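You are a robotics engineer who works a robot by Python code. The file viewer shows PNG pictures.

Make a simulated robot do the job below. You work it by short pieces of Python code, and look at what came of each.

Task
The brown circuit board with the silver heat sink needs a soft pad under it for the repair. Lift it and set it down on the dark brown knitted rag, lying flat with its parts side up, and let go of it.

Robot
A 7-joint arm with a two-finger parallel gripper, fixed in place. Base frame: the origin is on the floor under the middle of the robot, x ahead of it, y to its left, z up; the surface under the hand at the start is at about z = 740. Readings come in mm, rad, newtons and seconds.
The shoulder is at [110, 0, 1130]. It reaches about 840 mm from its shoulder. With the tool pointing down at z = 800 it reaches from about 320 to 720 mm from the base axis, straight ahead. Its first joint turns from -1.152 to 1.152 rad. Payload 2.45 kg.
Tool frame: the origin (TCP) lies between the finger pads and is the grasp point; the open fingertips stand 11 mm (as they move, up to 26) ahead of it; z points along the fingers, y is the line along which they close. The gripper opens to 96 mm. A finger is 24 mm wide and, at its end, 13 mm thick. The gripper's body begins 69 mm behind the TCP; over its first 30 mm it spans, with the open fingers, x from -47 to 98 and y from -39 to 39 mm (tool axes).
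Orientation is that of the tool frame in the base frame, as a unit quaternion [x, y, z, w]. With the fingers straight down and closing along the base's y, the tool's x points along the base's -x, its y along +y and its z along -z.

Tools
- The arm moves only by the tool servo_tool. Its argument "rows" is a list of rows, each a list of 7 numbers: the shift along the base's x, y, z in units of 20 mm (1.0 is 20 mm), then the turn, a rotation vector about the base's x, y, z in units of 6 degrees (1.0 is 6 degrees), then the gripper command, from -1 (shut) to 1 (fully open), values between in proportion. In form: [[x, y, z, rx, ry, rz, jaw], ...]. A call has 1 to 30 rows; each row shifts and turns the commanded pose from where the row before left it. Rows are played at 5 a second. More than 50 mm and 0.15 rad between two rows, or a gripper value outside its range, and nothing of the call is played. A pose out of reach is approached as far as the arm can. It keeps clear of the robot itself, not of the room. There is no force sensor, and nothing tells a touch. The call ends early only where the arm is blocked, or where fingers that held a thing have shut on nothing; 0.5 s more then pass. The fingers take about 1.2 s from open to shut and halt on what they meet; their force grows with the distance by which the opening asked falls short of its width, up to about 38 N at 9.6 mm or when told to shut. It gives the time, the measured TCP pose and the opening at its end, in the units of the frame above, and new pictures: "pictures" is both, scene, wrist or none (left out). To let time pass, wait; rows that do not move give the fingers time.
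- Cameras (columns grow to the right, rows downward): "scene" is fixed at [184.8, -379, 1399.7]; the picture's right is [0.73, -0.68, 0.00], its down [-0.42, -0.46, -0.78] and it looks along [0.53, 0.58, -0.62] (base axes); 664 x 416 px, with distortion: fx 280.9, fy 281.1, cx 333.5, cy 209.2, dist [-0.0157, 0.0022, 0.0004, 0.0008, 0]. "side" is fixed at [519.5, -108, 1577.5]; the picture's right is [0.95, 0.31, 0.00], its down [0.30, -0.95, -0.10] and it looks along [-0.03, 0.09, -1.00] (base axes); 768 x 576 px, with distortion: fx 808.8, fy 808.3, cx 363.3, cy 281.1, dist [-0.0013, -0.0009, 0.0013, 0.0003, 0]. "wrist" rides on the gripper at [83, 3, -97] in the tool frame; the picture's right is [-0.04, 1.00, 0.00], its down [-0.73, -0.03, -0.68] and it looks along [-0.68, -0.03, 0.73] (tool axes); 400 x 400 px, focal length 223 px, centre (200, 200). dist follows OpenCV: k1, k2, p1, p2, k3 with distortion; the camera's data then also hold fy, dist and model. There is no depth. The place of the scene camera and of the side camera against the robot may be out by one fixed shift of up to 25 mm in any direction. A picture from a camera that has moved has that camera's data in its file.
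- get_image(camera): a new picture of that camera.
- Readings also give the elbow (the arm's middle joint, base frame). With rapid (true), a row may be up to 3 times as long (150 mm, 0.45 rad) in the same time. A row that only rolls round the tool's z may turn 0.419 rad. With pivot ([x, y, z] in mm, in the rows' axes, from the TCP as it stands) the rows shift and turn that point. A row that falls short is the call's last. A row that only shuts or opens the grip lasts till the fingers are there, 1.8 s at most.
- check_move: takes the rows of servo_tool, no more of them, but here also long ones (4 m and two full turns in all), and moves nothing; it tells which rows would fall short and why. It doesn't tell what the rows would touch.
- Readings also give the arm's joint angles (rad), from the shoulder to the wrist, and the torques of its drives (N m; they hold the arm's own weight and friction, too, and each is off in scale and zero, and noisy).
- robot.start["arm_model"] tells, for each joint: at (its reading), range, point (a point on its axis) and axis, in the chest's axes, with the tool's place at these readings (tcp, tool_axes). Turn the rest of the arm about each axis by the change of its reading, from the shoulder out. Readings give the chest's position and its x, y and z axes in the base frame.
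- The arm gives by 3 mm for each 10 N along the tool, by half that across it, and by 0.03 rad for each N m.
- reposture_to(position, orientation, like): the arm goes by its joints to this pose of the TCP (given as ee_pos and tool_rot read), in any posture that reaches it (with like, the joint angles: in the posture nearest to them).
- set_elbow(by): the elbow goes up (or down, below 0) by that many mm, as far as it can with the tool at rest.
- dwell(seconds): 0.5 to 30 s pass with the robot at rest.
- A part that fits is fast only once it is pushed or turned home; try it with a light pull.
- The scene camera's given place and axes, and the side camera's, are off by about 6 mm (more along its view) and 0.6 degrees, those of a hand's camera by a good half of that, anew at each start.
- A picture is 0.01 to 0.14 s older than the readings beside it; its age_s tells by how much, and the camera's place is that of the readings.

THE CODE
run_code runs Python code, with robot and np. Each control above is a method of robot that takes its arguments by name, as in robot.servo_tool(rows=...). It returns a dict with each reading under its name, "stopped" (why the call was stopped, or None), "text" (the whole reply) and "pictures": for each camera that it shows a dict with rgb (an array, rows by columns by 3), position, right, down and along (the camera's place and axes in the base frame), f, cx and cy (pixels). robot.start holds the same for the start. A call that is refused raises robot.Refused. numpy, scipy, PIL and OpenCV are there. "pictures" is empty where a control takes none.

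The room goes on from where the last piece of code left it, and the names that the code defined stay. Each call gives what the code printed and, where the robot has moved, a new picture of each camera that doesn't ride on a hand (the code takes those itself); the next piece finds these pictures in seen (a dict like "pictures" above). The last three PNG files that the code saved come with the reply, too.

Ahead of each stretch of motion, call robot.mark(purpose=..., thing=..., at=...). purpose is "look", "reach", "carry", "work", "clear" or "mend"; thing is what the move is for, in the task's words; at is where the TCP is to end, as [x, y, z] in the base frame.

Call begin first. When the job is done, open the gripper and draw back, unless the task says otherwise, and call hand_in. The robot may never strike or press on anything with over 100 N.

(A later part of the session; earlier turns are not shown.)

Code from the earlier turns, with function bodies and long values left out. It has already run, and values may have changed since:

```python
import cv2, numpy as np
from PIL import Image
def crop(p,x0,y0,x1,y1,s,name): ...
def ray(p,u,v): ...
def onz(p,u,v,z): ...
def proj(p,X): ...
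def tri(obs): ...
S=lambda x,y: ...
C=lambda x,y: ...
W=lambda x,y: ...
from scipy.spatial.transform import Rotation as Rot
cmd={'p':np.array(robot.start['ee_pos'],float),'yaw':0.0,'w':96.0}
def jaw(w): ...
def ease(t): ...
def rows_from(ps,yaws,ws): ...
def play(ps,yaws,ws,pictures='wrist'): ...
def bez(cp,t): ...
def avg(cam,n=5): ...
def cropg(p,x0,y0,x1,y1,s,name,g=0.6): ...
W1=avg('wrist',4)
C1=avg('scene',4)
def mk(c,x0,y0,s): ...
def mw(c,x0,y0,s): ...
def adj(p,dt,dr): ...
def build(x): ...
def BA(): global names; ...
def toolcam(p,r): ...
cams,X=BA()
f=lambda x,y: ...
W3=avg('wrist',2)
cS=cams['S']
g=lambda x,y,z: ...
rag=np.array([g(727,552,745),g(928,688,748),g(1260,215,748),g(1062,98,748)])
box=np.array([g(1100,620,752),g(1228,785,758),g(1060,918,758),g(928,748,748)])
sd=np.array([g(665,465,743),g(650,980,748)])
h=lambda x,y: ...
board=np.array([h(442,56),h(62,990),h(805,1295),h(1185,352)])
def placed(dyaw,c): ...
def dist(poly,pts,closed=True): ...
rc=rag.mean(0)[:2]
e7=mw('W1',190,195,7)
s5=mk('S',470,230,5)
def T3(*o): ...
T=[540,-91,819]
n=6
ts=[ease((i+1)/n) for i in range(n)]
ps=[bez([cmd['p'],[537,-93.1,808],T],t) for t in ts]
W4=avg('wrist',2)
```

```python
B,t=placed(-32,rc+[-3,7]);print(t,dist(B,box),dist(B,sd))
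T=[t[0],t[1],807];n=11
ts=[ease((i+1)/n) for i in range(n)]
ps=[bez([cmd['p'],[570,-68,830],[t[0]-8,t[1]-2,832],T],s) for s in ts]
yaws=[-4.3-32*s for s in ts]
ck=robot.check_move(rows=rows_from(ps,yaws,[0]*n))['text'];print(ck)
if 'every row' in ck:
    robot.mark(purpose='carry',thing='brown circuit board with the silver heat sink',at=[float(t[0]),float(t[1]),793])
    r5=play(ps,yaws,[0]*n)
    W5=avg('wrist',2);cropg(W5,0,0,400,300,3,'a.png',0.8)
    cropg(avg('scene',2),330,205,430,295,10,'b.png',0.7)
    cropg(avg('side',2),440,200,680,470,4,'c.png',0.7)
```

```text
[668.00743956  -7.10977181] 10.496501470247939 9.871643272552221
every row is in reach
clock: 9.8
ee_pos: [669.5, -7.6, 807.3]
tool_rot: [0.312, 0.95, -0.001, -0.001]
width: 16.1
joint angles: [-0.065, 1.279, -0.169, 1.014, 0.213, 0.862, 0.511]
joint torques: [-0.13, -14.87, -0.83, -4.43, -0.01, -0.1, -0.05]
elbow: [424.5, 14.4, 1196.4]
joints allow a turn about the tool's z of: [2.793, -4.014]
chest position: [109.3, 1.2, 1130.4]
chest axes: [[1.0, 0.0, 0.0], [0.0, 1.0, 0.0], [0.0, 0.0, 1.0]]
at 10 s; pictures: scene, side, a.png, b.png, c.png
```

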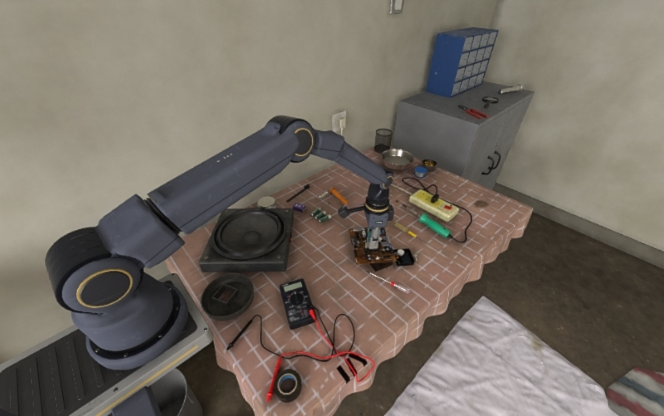

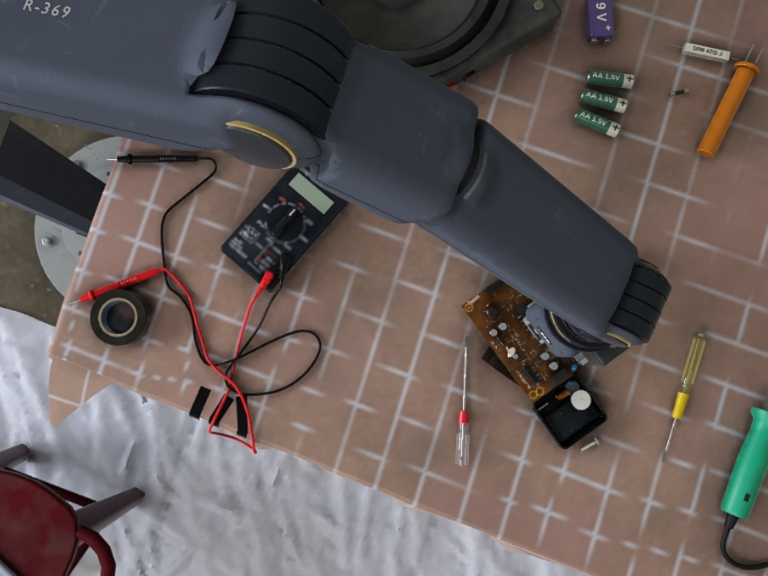

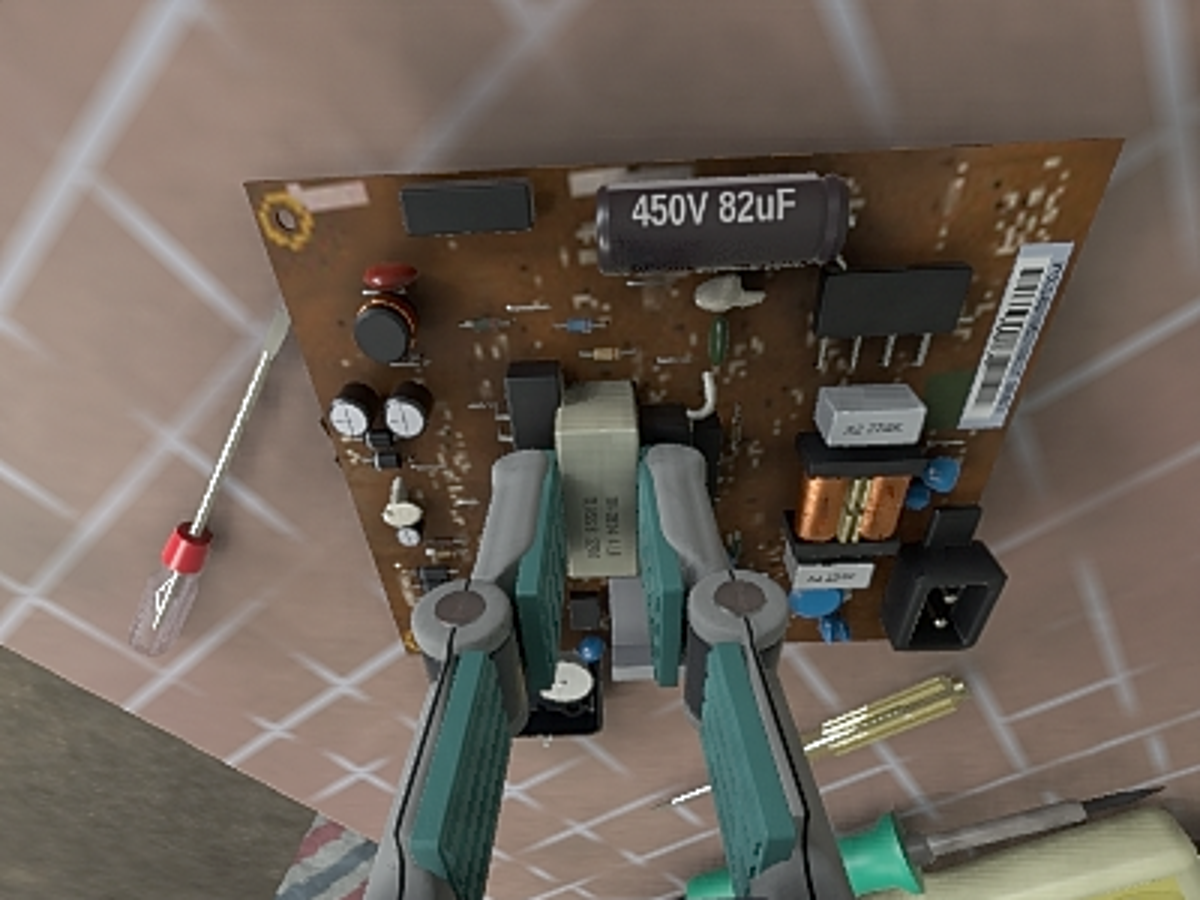

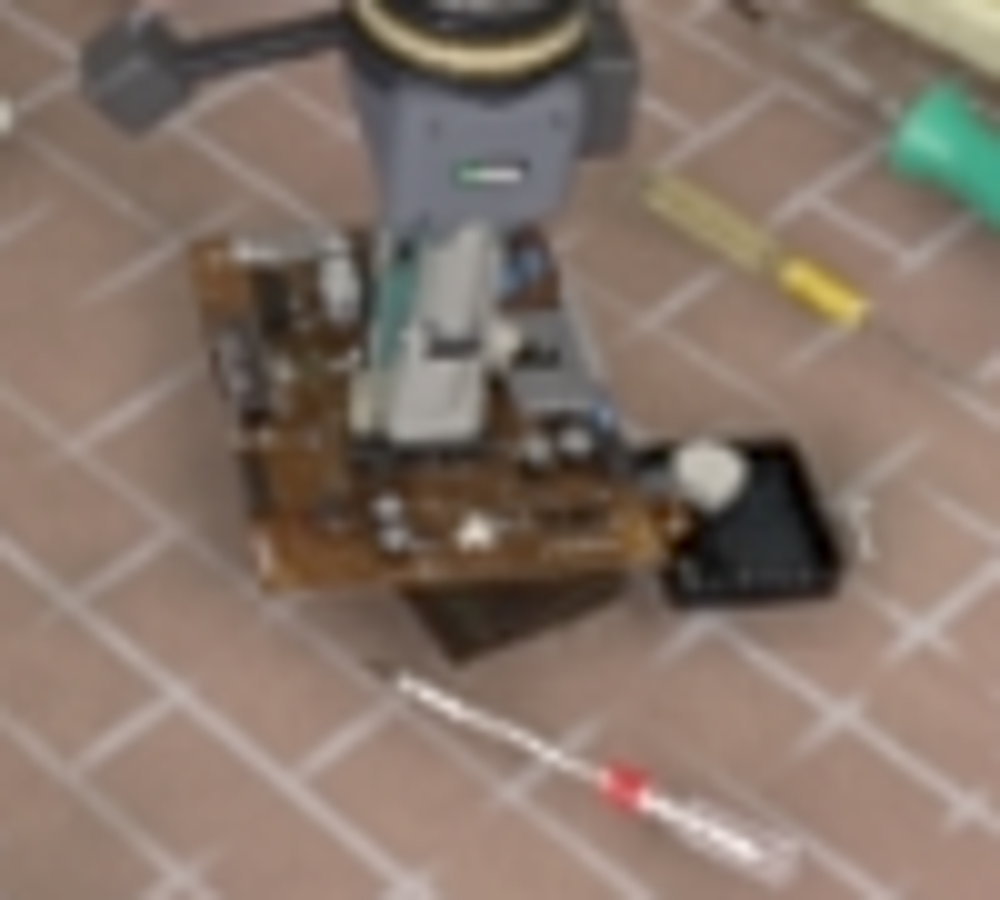

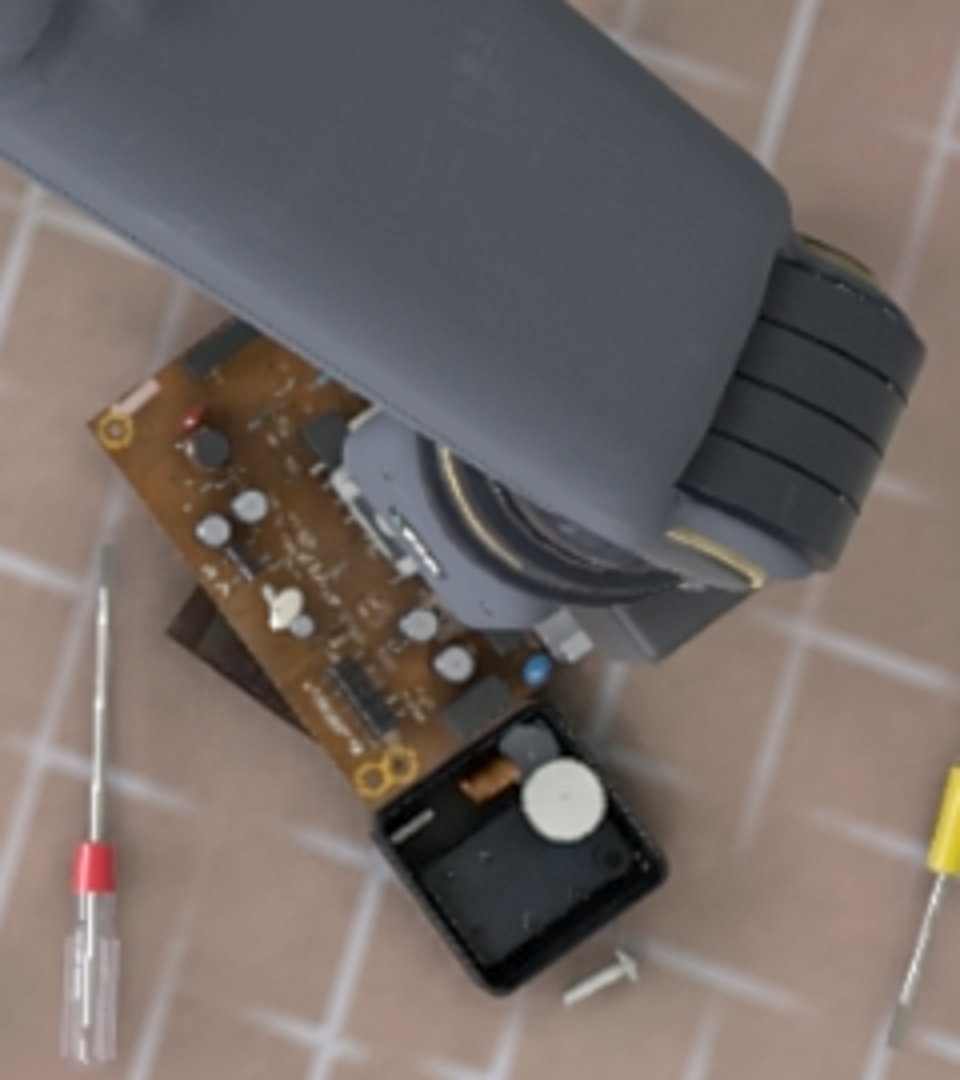

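```python
k=lambda x,y,z:onz(cS,440+x/4-.5,200+y/4-.5,z)
bl,br=k(87,424,769),k(368,805,769);print(bl,br,'planned',B[1],B[2])
u=(br-bl)[:2];u/=np.linalg.norm(u);v=np.array([-u[1],u[0]])
Bn=np.array([bl[:2]+149.5*v,bl[:2],br[:2],br[:2]+149.5*v]);print(Bn.mean(0),rc,dist(Bn,box),dist(Bn,sd))
box2=np.array([k(535,700,743),k(374,822,743),k(500,995,758),k(668,870,758)])
print(dist(Bn,box2),dist(Bn+[-3.5,0],box2))
```

```text
[585.5093983  -20.32395701 769.        ] [680.45602553 -90.11918326 769.        ] planned [581.64628813 -19.59495908] [676.47530074 -89.30049743]
[677.25629298   5.00643432] [676.61556172  -1.30688861] 7.259256307901236 11.571639851483347
8.00324527540234 10.82328609784206
at 10 s; pictures: none, as the robot has not moved
```

```python
T=[664.5,-7.1,793];n=5
ts=[ease((i+1)/n) for i in range(n)]
ps=[bez([cmd['p'],[664.5,-7.1,803],T],s) for s in ts]
robot.mark(purpose='carry',thing='brown circuit board with the silver heat sink',at=T)
r6=play(ps,[cmd['yaw']]*n,[0]*n)
W6=avg('wrist',2);print(W5['position'],W6['position'])
Image.fromarray(np.hstack([W5['rgb'][:300],W6['rgb'][:300]])).resize((1600,600),Image.BICUBIC).save('a.png')
cropg(avg('scene',3),330,205,430,295,10,'b.png',0.7)
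cropg(avg('side',2),440,200,680,470,4,'c.png',0.7)
def flow(a,b,pts):
    ga,gb=[cv2.cvtColor(x['rgb'],cv2.COLOR_RGB2GRAY) for x in(a,b)]
    p=np.array(pts,np.float32).reshape(-1,1,2);q,st,e=cv2.calcOpticalFlowPyrLK(ga,gb,p,None,winSize=(13,13));return (q-p).reshape(-1,2).round(2)
fp=[(97,73),(345,62),(135,137),(285,170),(315,205),(203,178)]
print(flow(W5,W6,fp),flow(W3,W5,fp))
```

```text
clock: 11.0
ee_pos: [664.0, -8.8, 794.0]
tool_rot: [0.312, 0.95, -0.001, -0.001]
width: 16.1
joint angles: [-0.063, 1.297, -0.164, 1.031, 0.215, 0.829, 0.508]
joint torques: [0.15, -14.81, -0.72, -4.36, 0.0, -0.1, -0.07]
elbow: [427.2, 14.8, 1192.1]
joints allow a turn about the tool's z of: [2.793, -4.014]
chest position: [109.3, 1.2, 1130.4]
chest axes: [[1.0, 0.0, 0.0], [0.0, 1.0, 0.0], [0.0, 0.0, 1.0]]
[604.7  45.2 905.2] [599.3  43.5 890.3]
[[ 0.06 -0.05]
 [-0.01 -0.01]
 [ 0.01  0.04]
 [ 0.03  0.02]
 [-0.   -0.  ]
 [ 0.04  0.12]] [[ -0.19  -0.  ]
 [ -0.02  -0.07]
 [ -0.21  -0.11]
 [ -0.32   0.02]
 [-61.1  -30.79]
 [  7.18  -2.61]]
at 11 s; pictures: scene, side, a.png, b.png, c.png
```

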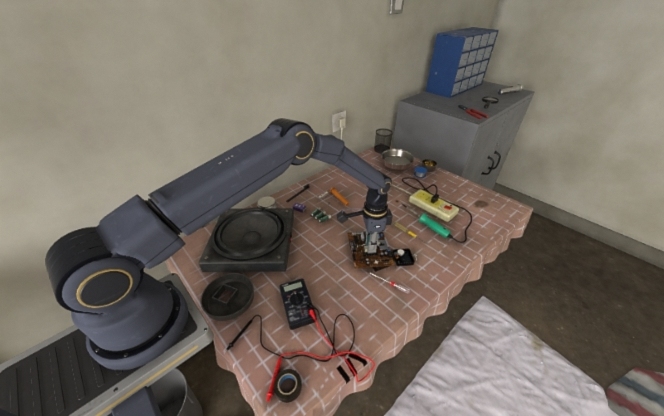

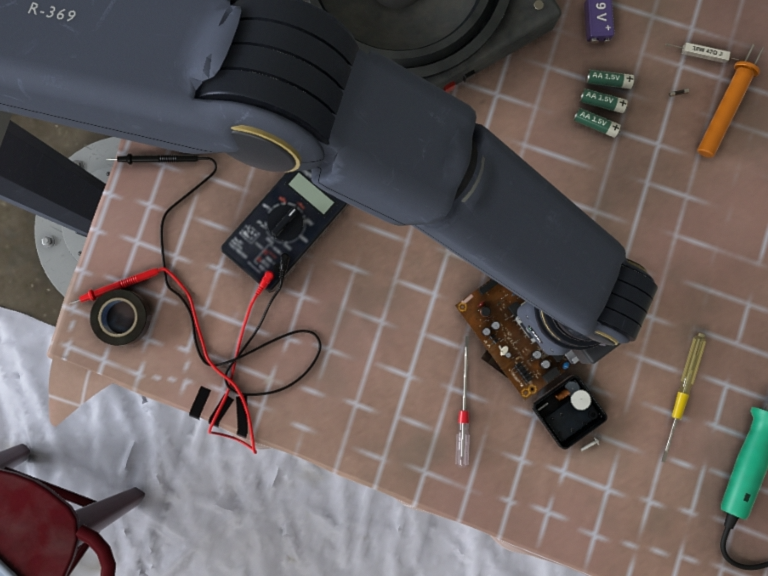

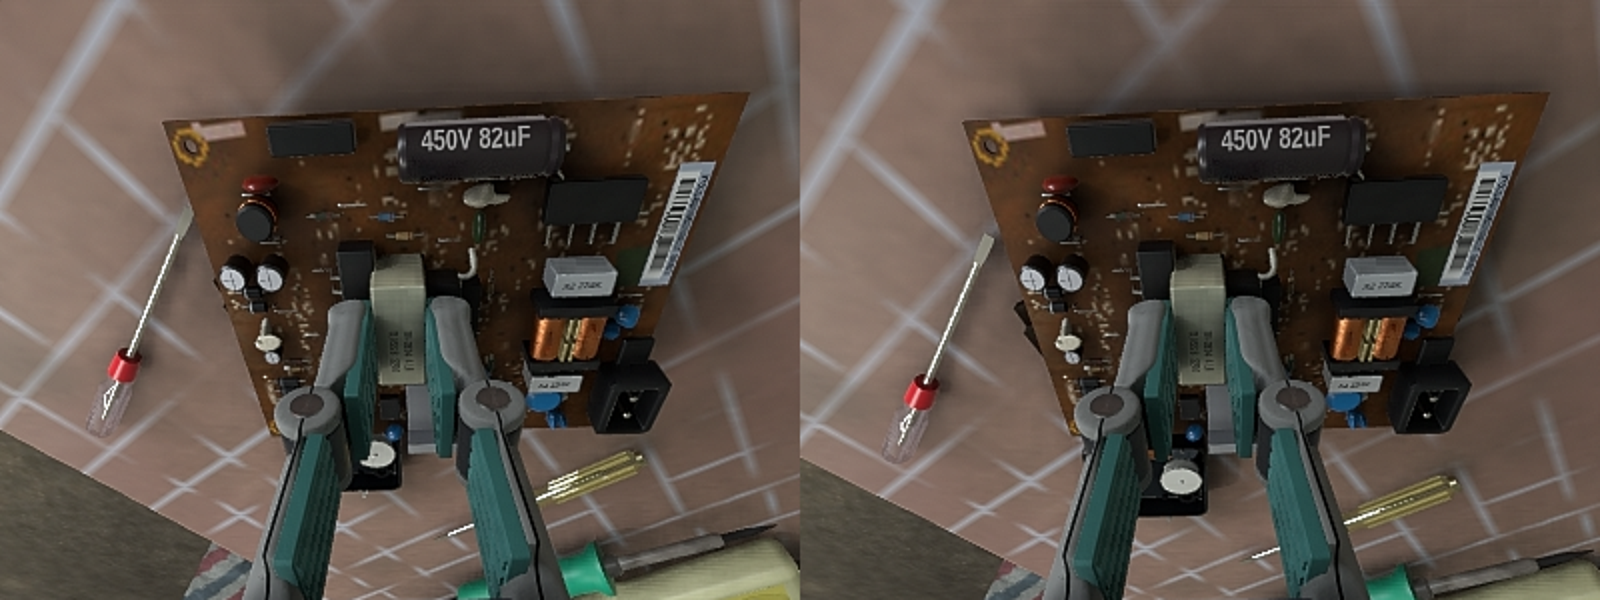

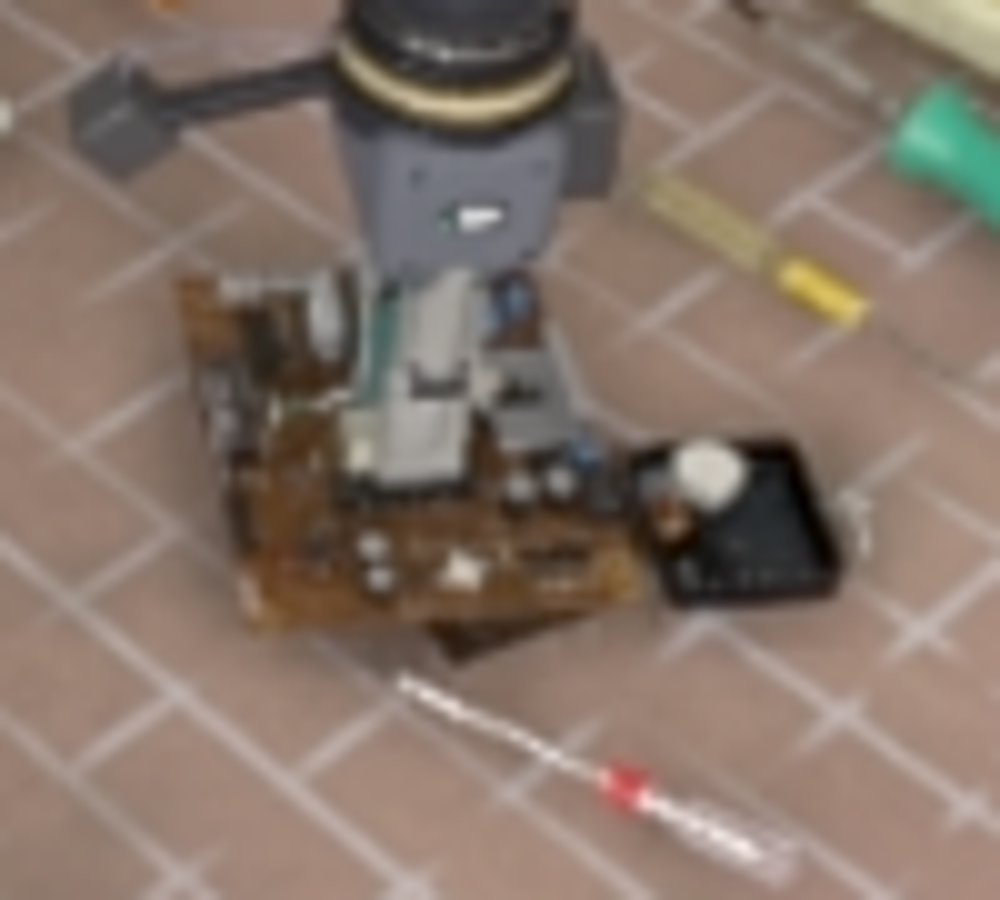

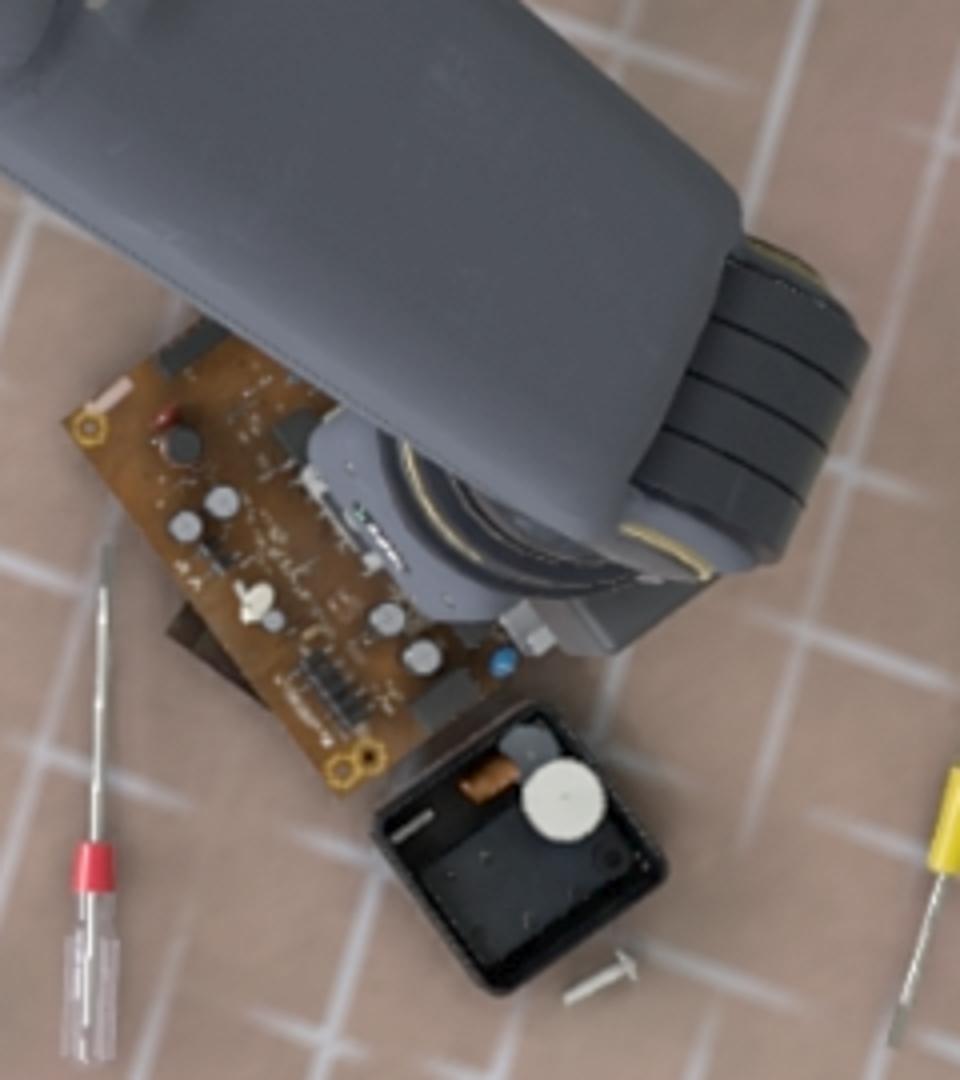

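```python
T=[664.5,-7.1,790.5]
robot.mark(purpose='carry',thing='brown circuit board with the silver heat sink',at=T)
r7=play([[664.5,-7.1,791.6],T],[cmd['yaw']]*2,[0]*2)
W7=avg('wrist',2);print(W7['position']);print(flow(W6,W7,fp+[(60,197),(92,121),(190,240)]))
```

```text
clock: 11.7
ee_pos: [663.8, -10.0, 792.5]
tool_rot: [0.312, 0.95, -0.001, 0.0]
width: 16.1
joint angles: [-0.063, 1.3, -0.164, 1.03, 0.215, 0.827, 0.508]
joint torques: [0.23, -13.57, -0.66, -4.17, 0.04, -0.18, -0.04]
elbow: [426.5, 15.7, 1189.5]
joints allow a turn about the tool's z of: [2.793, -4.014]
chest position: [109.3, 1.2, 1130.4]
chest axes: [[1.0, 0.0, 0.0], [0.0, 1.0, 0.0], [0.0, 0.0, 1.0]]
[599.5  42.2 887.9]
[[-0.03  0.05]
 [ 0.   -0.02]
 [-0.01 -0.08]
 [-0.01  0.02]
 [ 0.01  0.01]
 [-0.06 -0.38]
 [-0.69  1.09]
 [-0.52  0.57]
 [ 0.25  1.03]]
at 12 s; pictures: scene, side
```

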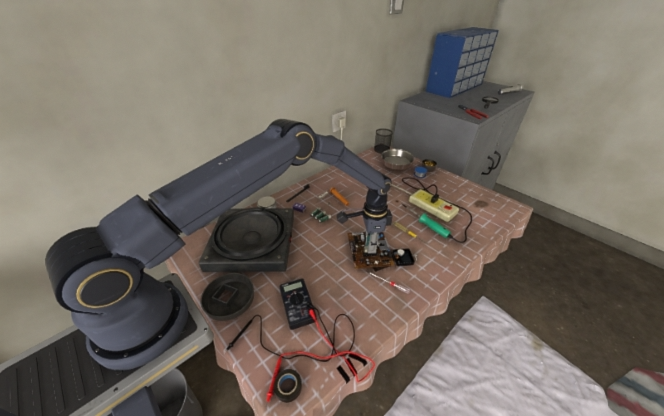

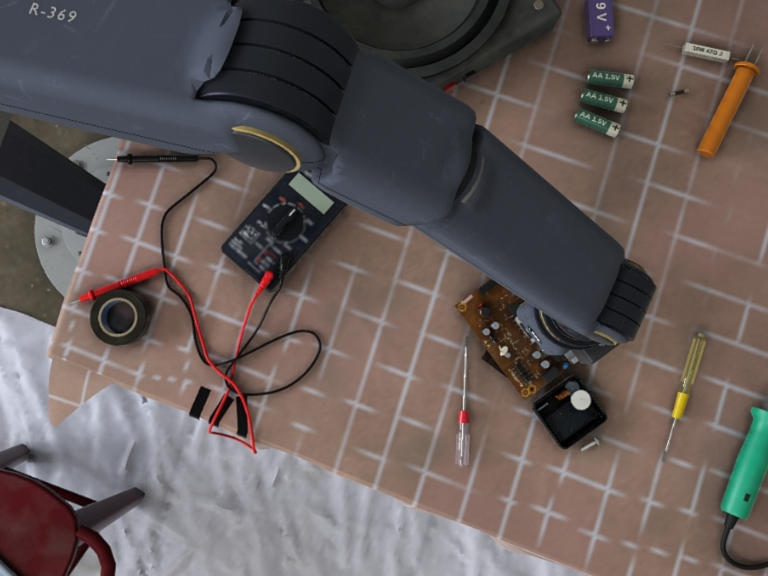

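```python
T=[540,0,930];n=9
ts=[ease((i+1)/n) for i in range(n)]
p0=cmd['p'].copy()
ps=[p0,p0]+[bez([p0,p0+[0,0,70],p0+[-20,0,120],T],s) for s in ts]
ws=[36,36]+[36,40,52,66,80,96,96,96,96]
yaws=[cmd['yaw']]*(n+2)
ck=robot.check_move(rows=rows_from(ps,yaws,ws))['text'];print(ck)
if 'every row' in ck:
    robot.mark(purpose='clear',thing='brown circuit board with the silver heat sink',at=T)
    r8=play(ps,yaws,ws)
    W8=avg('wrist',2);cropg(W8,0,0,400,300,3,'a.png',0.8)
    C8=avg('scene',3);cropg(C8,330,205,430,295,10,'b.png',0.7)
    S8=avg('side',2);cropg(S8,440,200,680,470,4,'c.png',0.7)
```

```text
every row is in reach
clock: 14.9
ee_pos: [539.1, -0.5, 930.0]
tool_rot: [0.312, 0.95, 0.001, 0.002]
width: 95.9
joint angles: [-0.14, 0.682, -0.187, 1.806, 0.19, 0.663, 0.478]
joint torques: [0.17, -10.03, -0.84, -3.98, -0.06, 0.08, 0.0]
elbow: [335.7, 25.7, 1363.5]
joints allow a turn about the tool's z of: [3.142, -4.538]
chest position: [109.3, 1.2, 1130.4]
chest axes: [[1.0, 0.0, 0.0], [0.0, 1.0, 0.0], [0.0, 0.0, 1.0]]
at 15 s; pictures: scene, side, a.png, b.png, c.png
```

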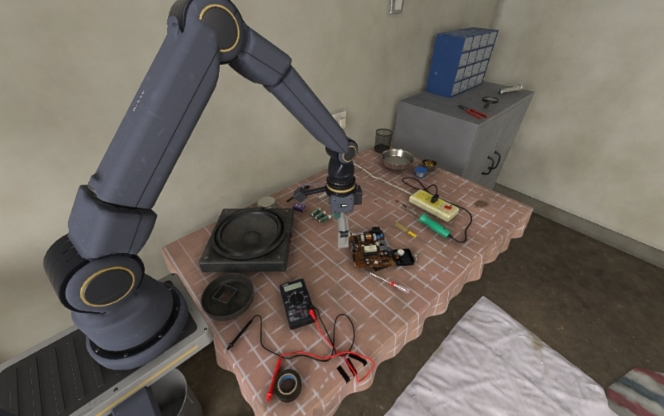

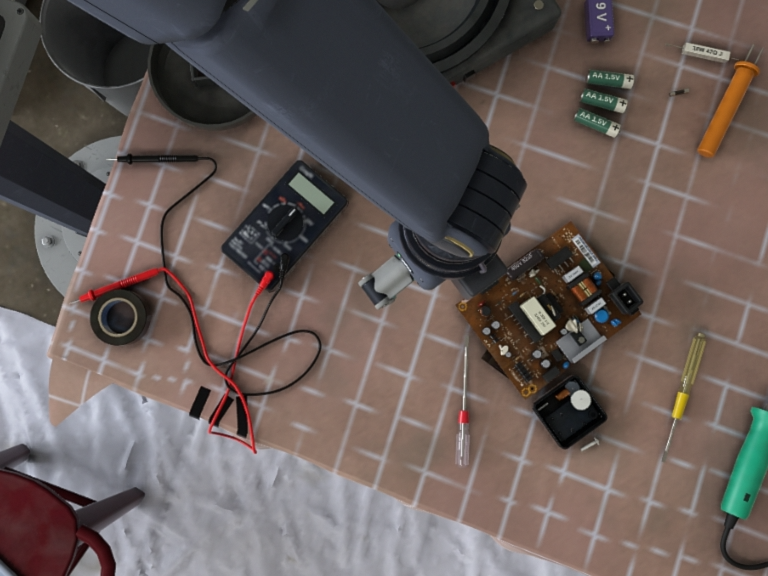

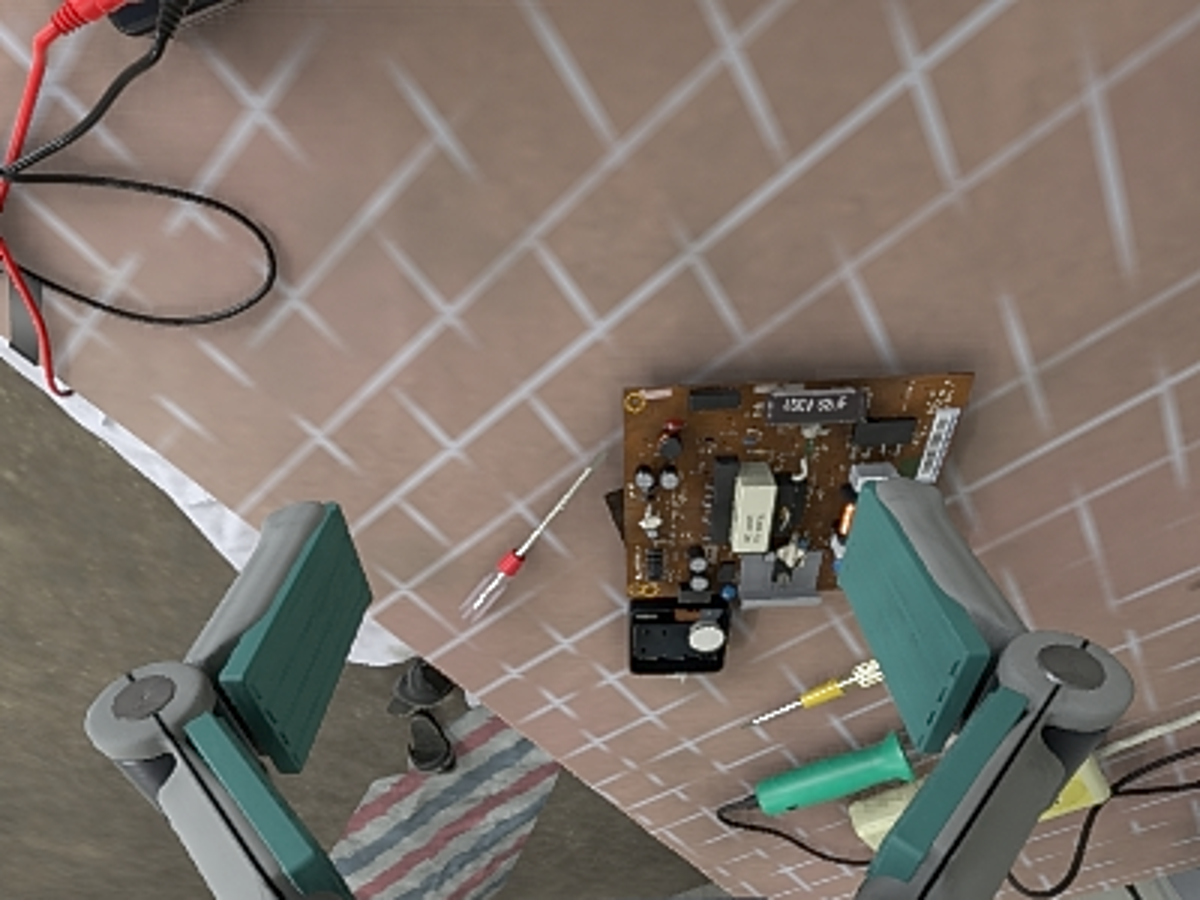

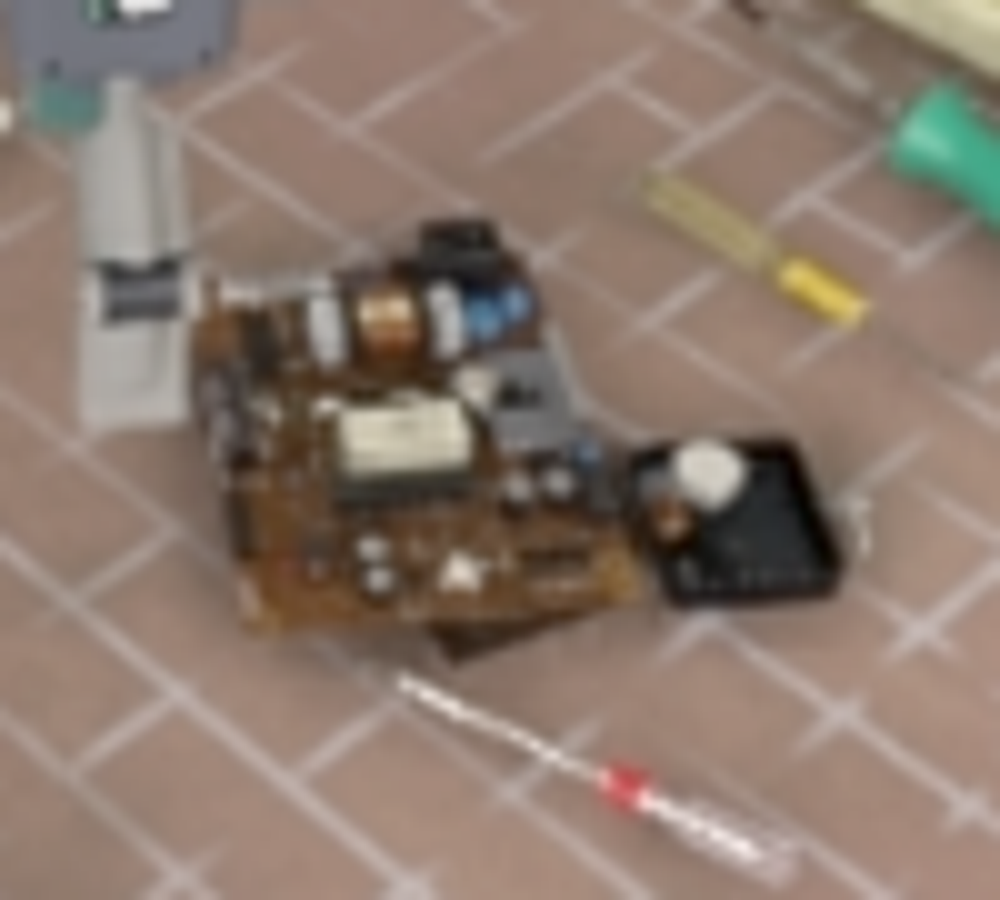

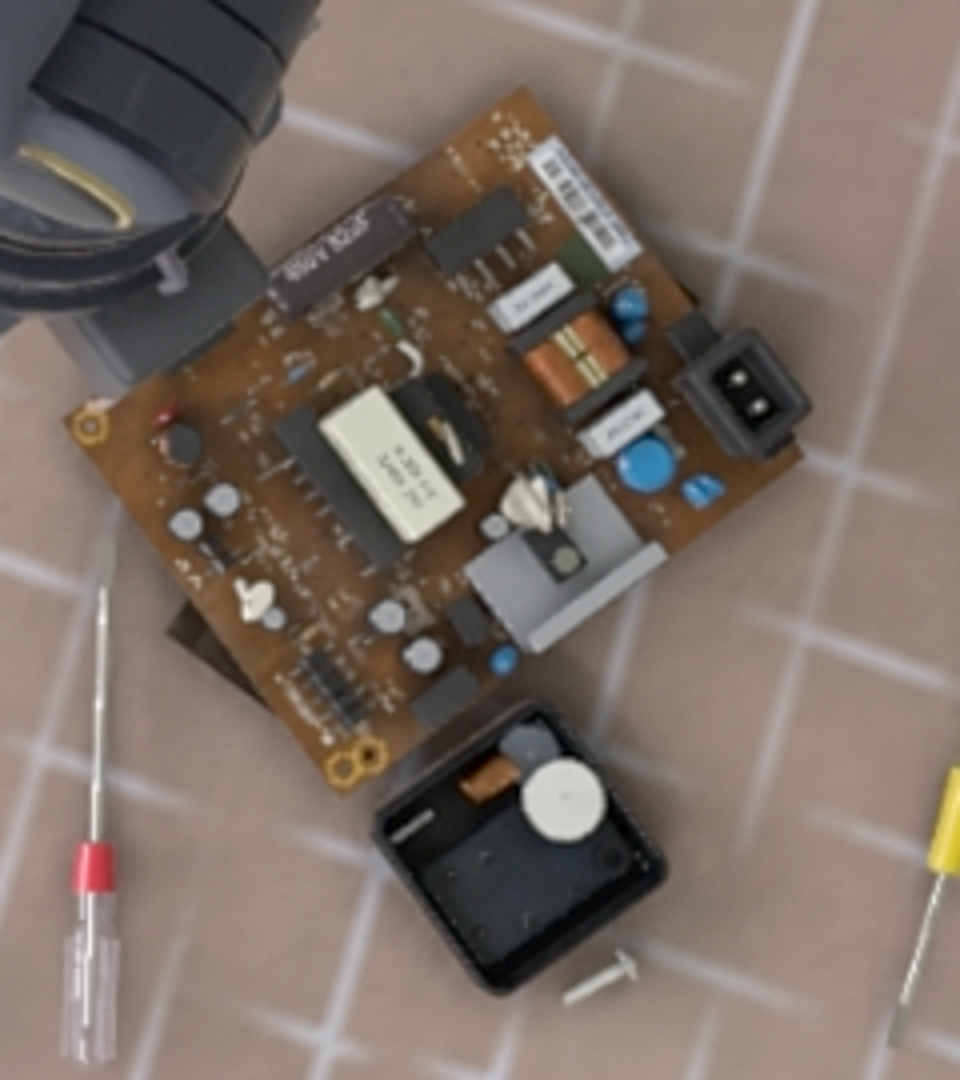

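Request:
hand_in()

```text
Handed in.
```

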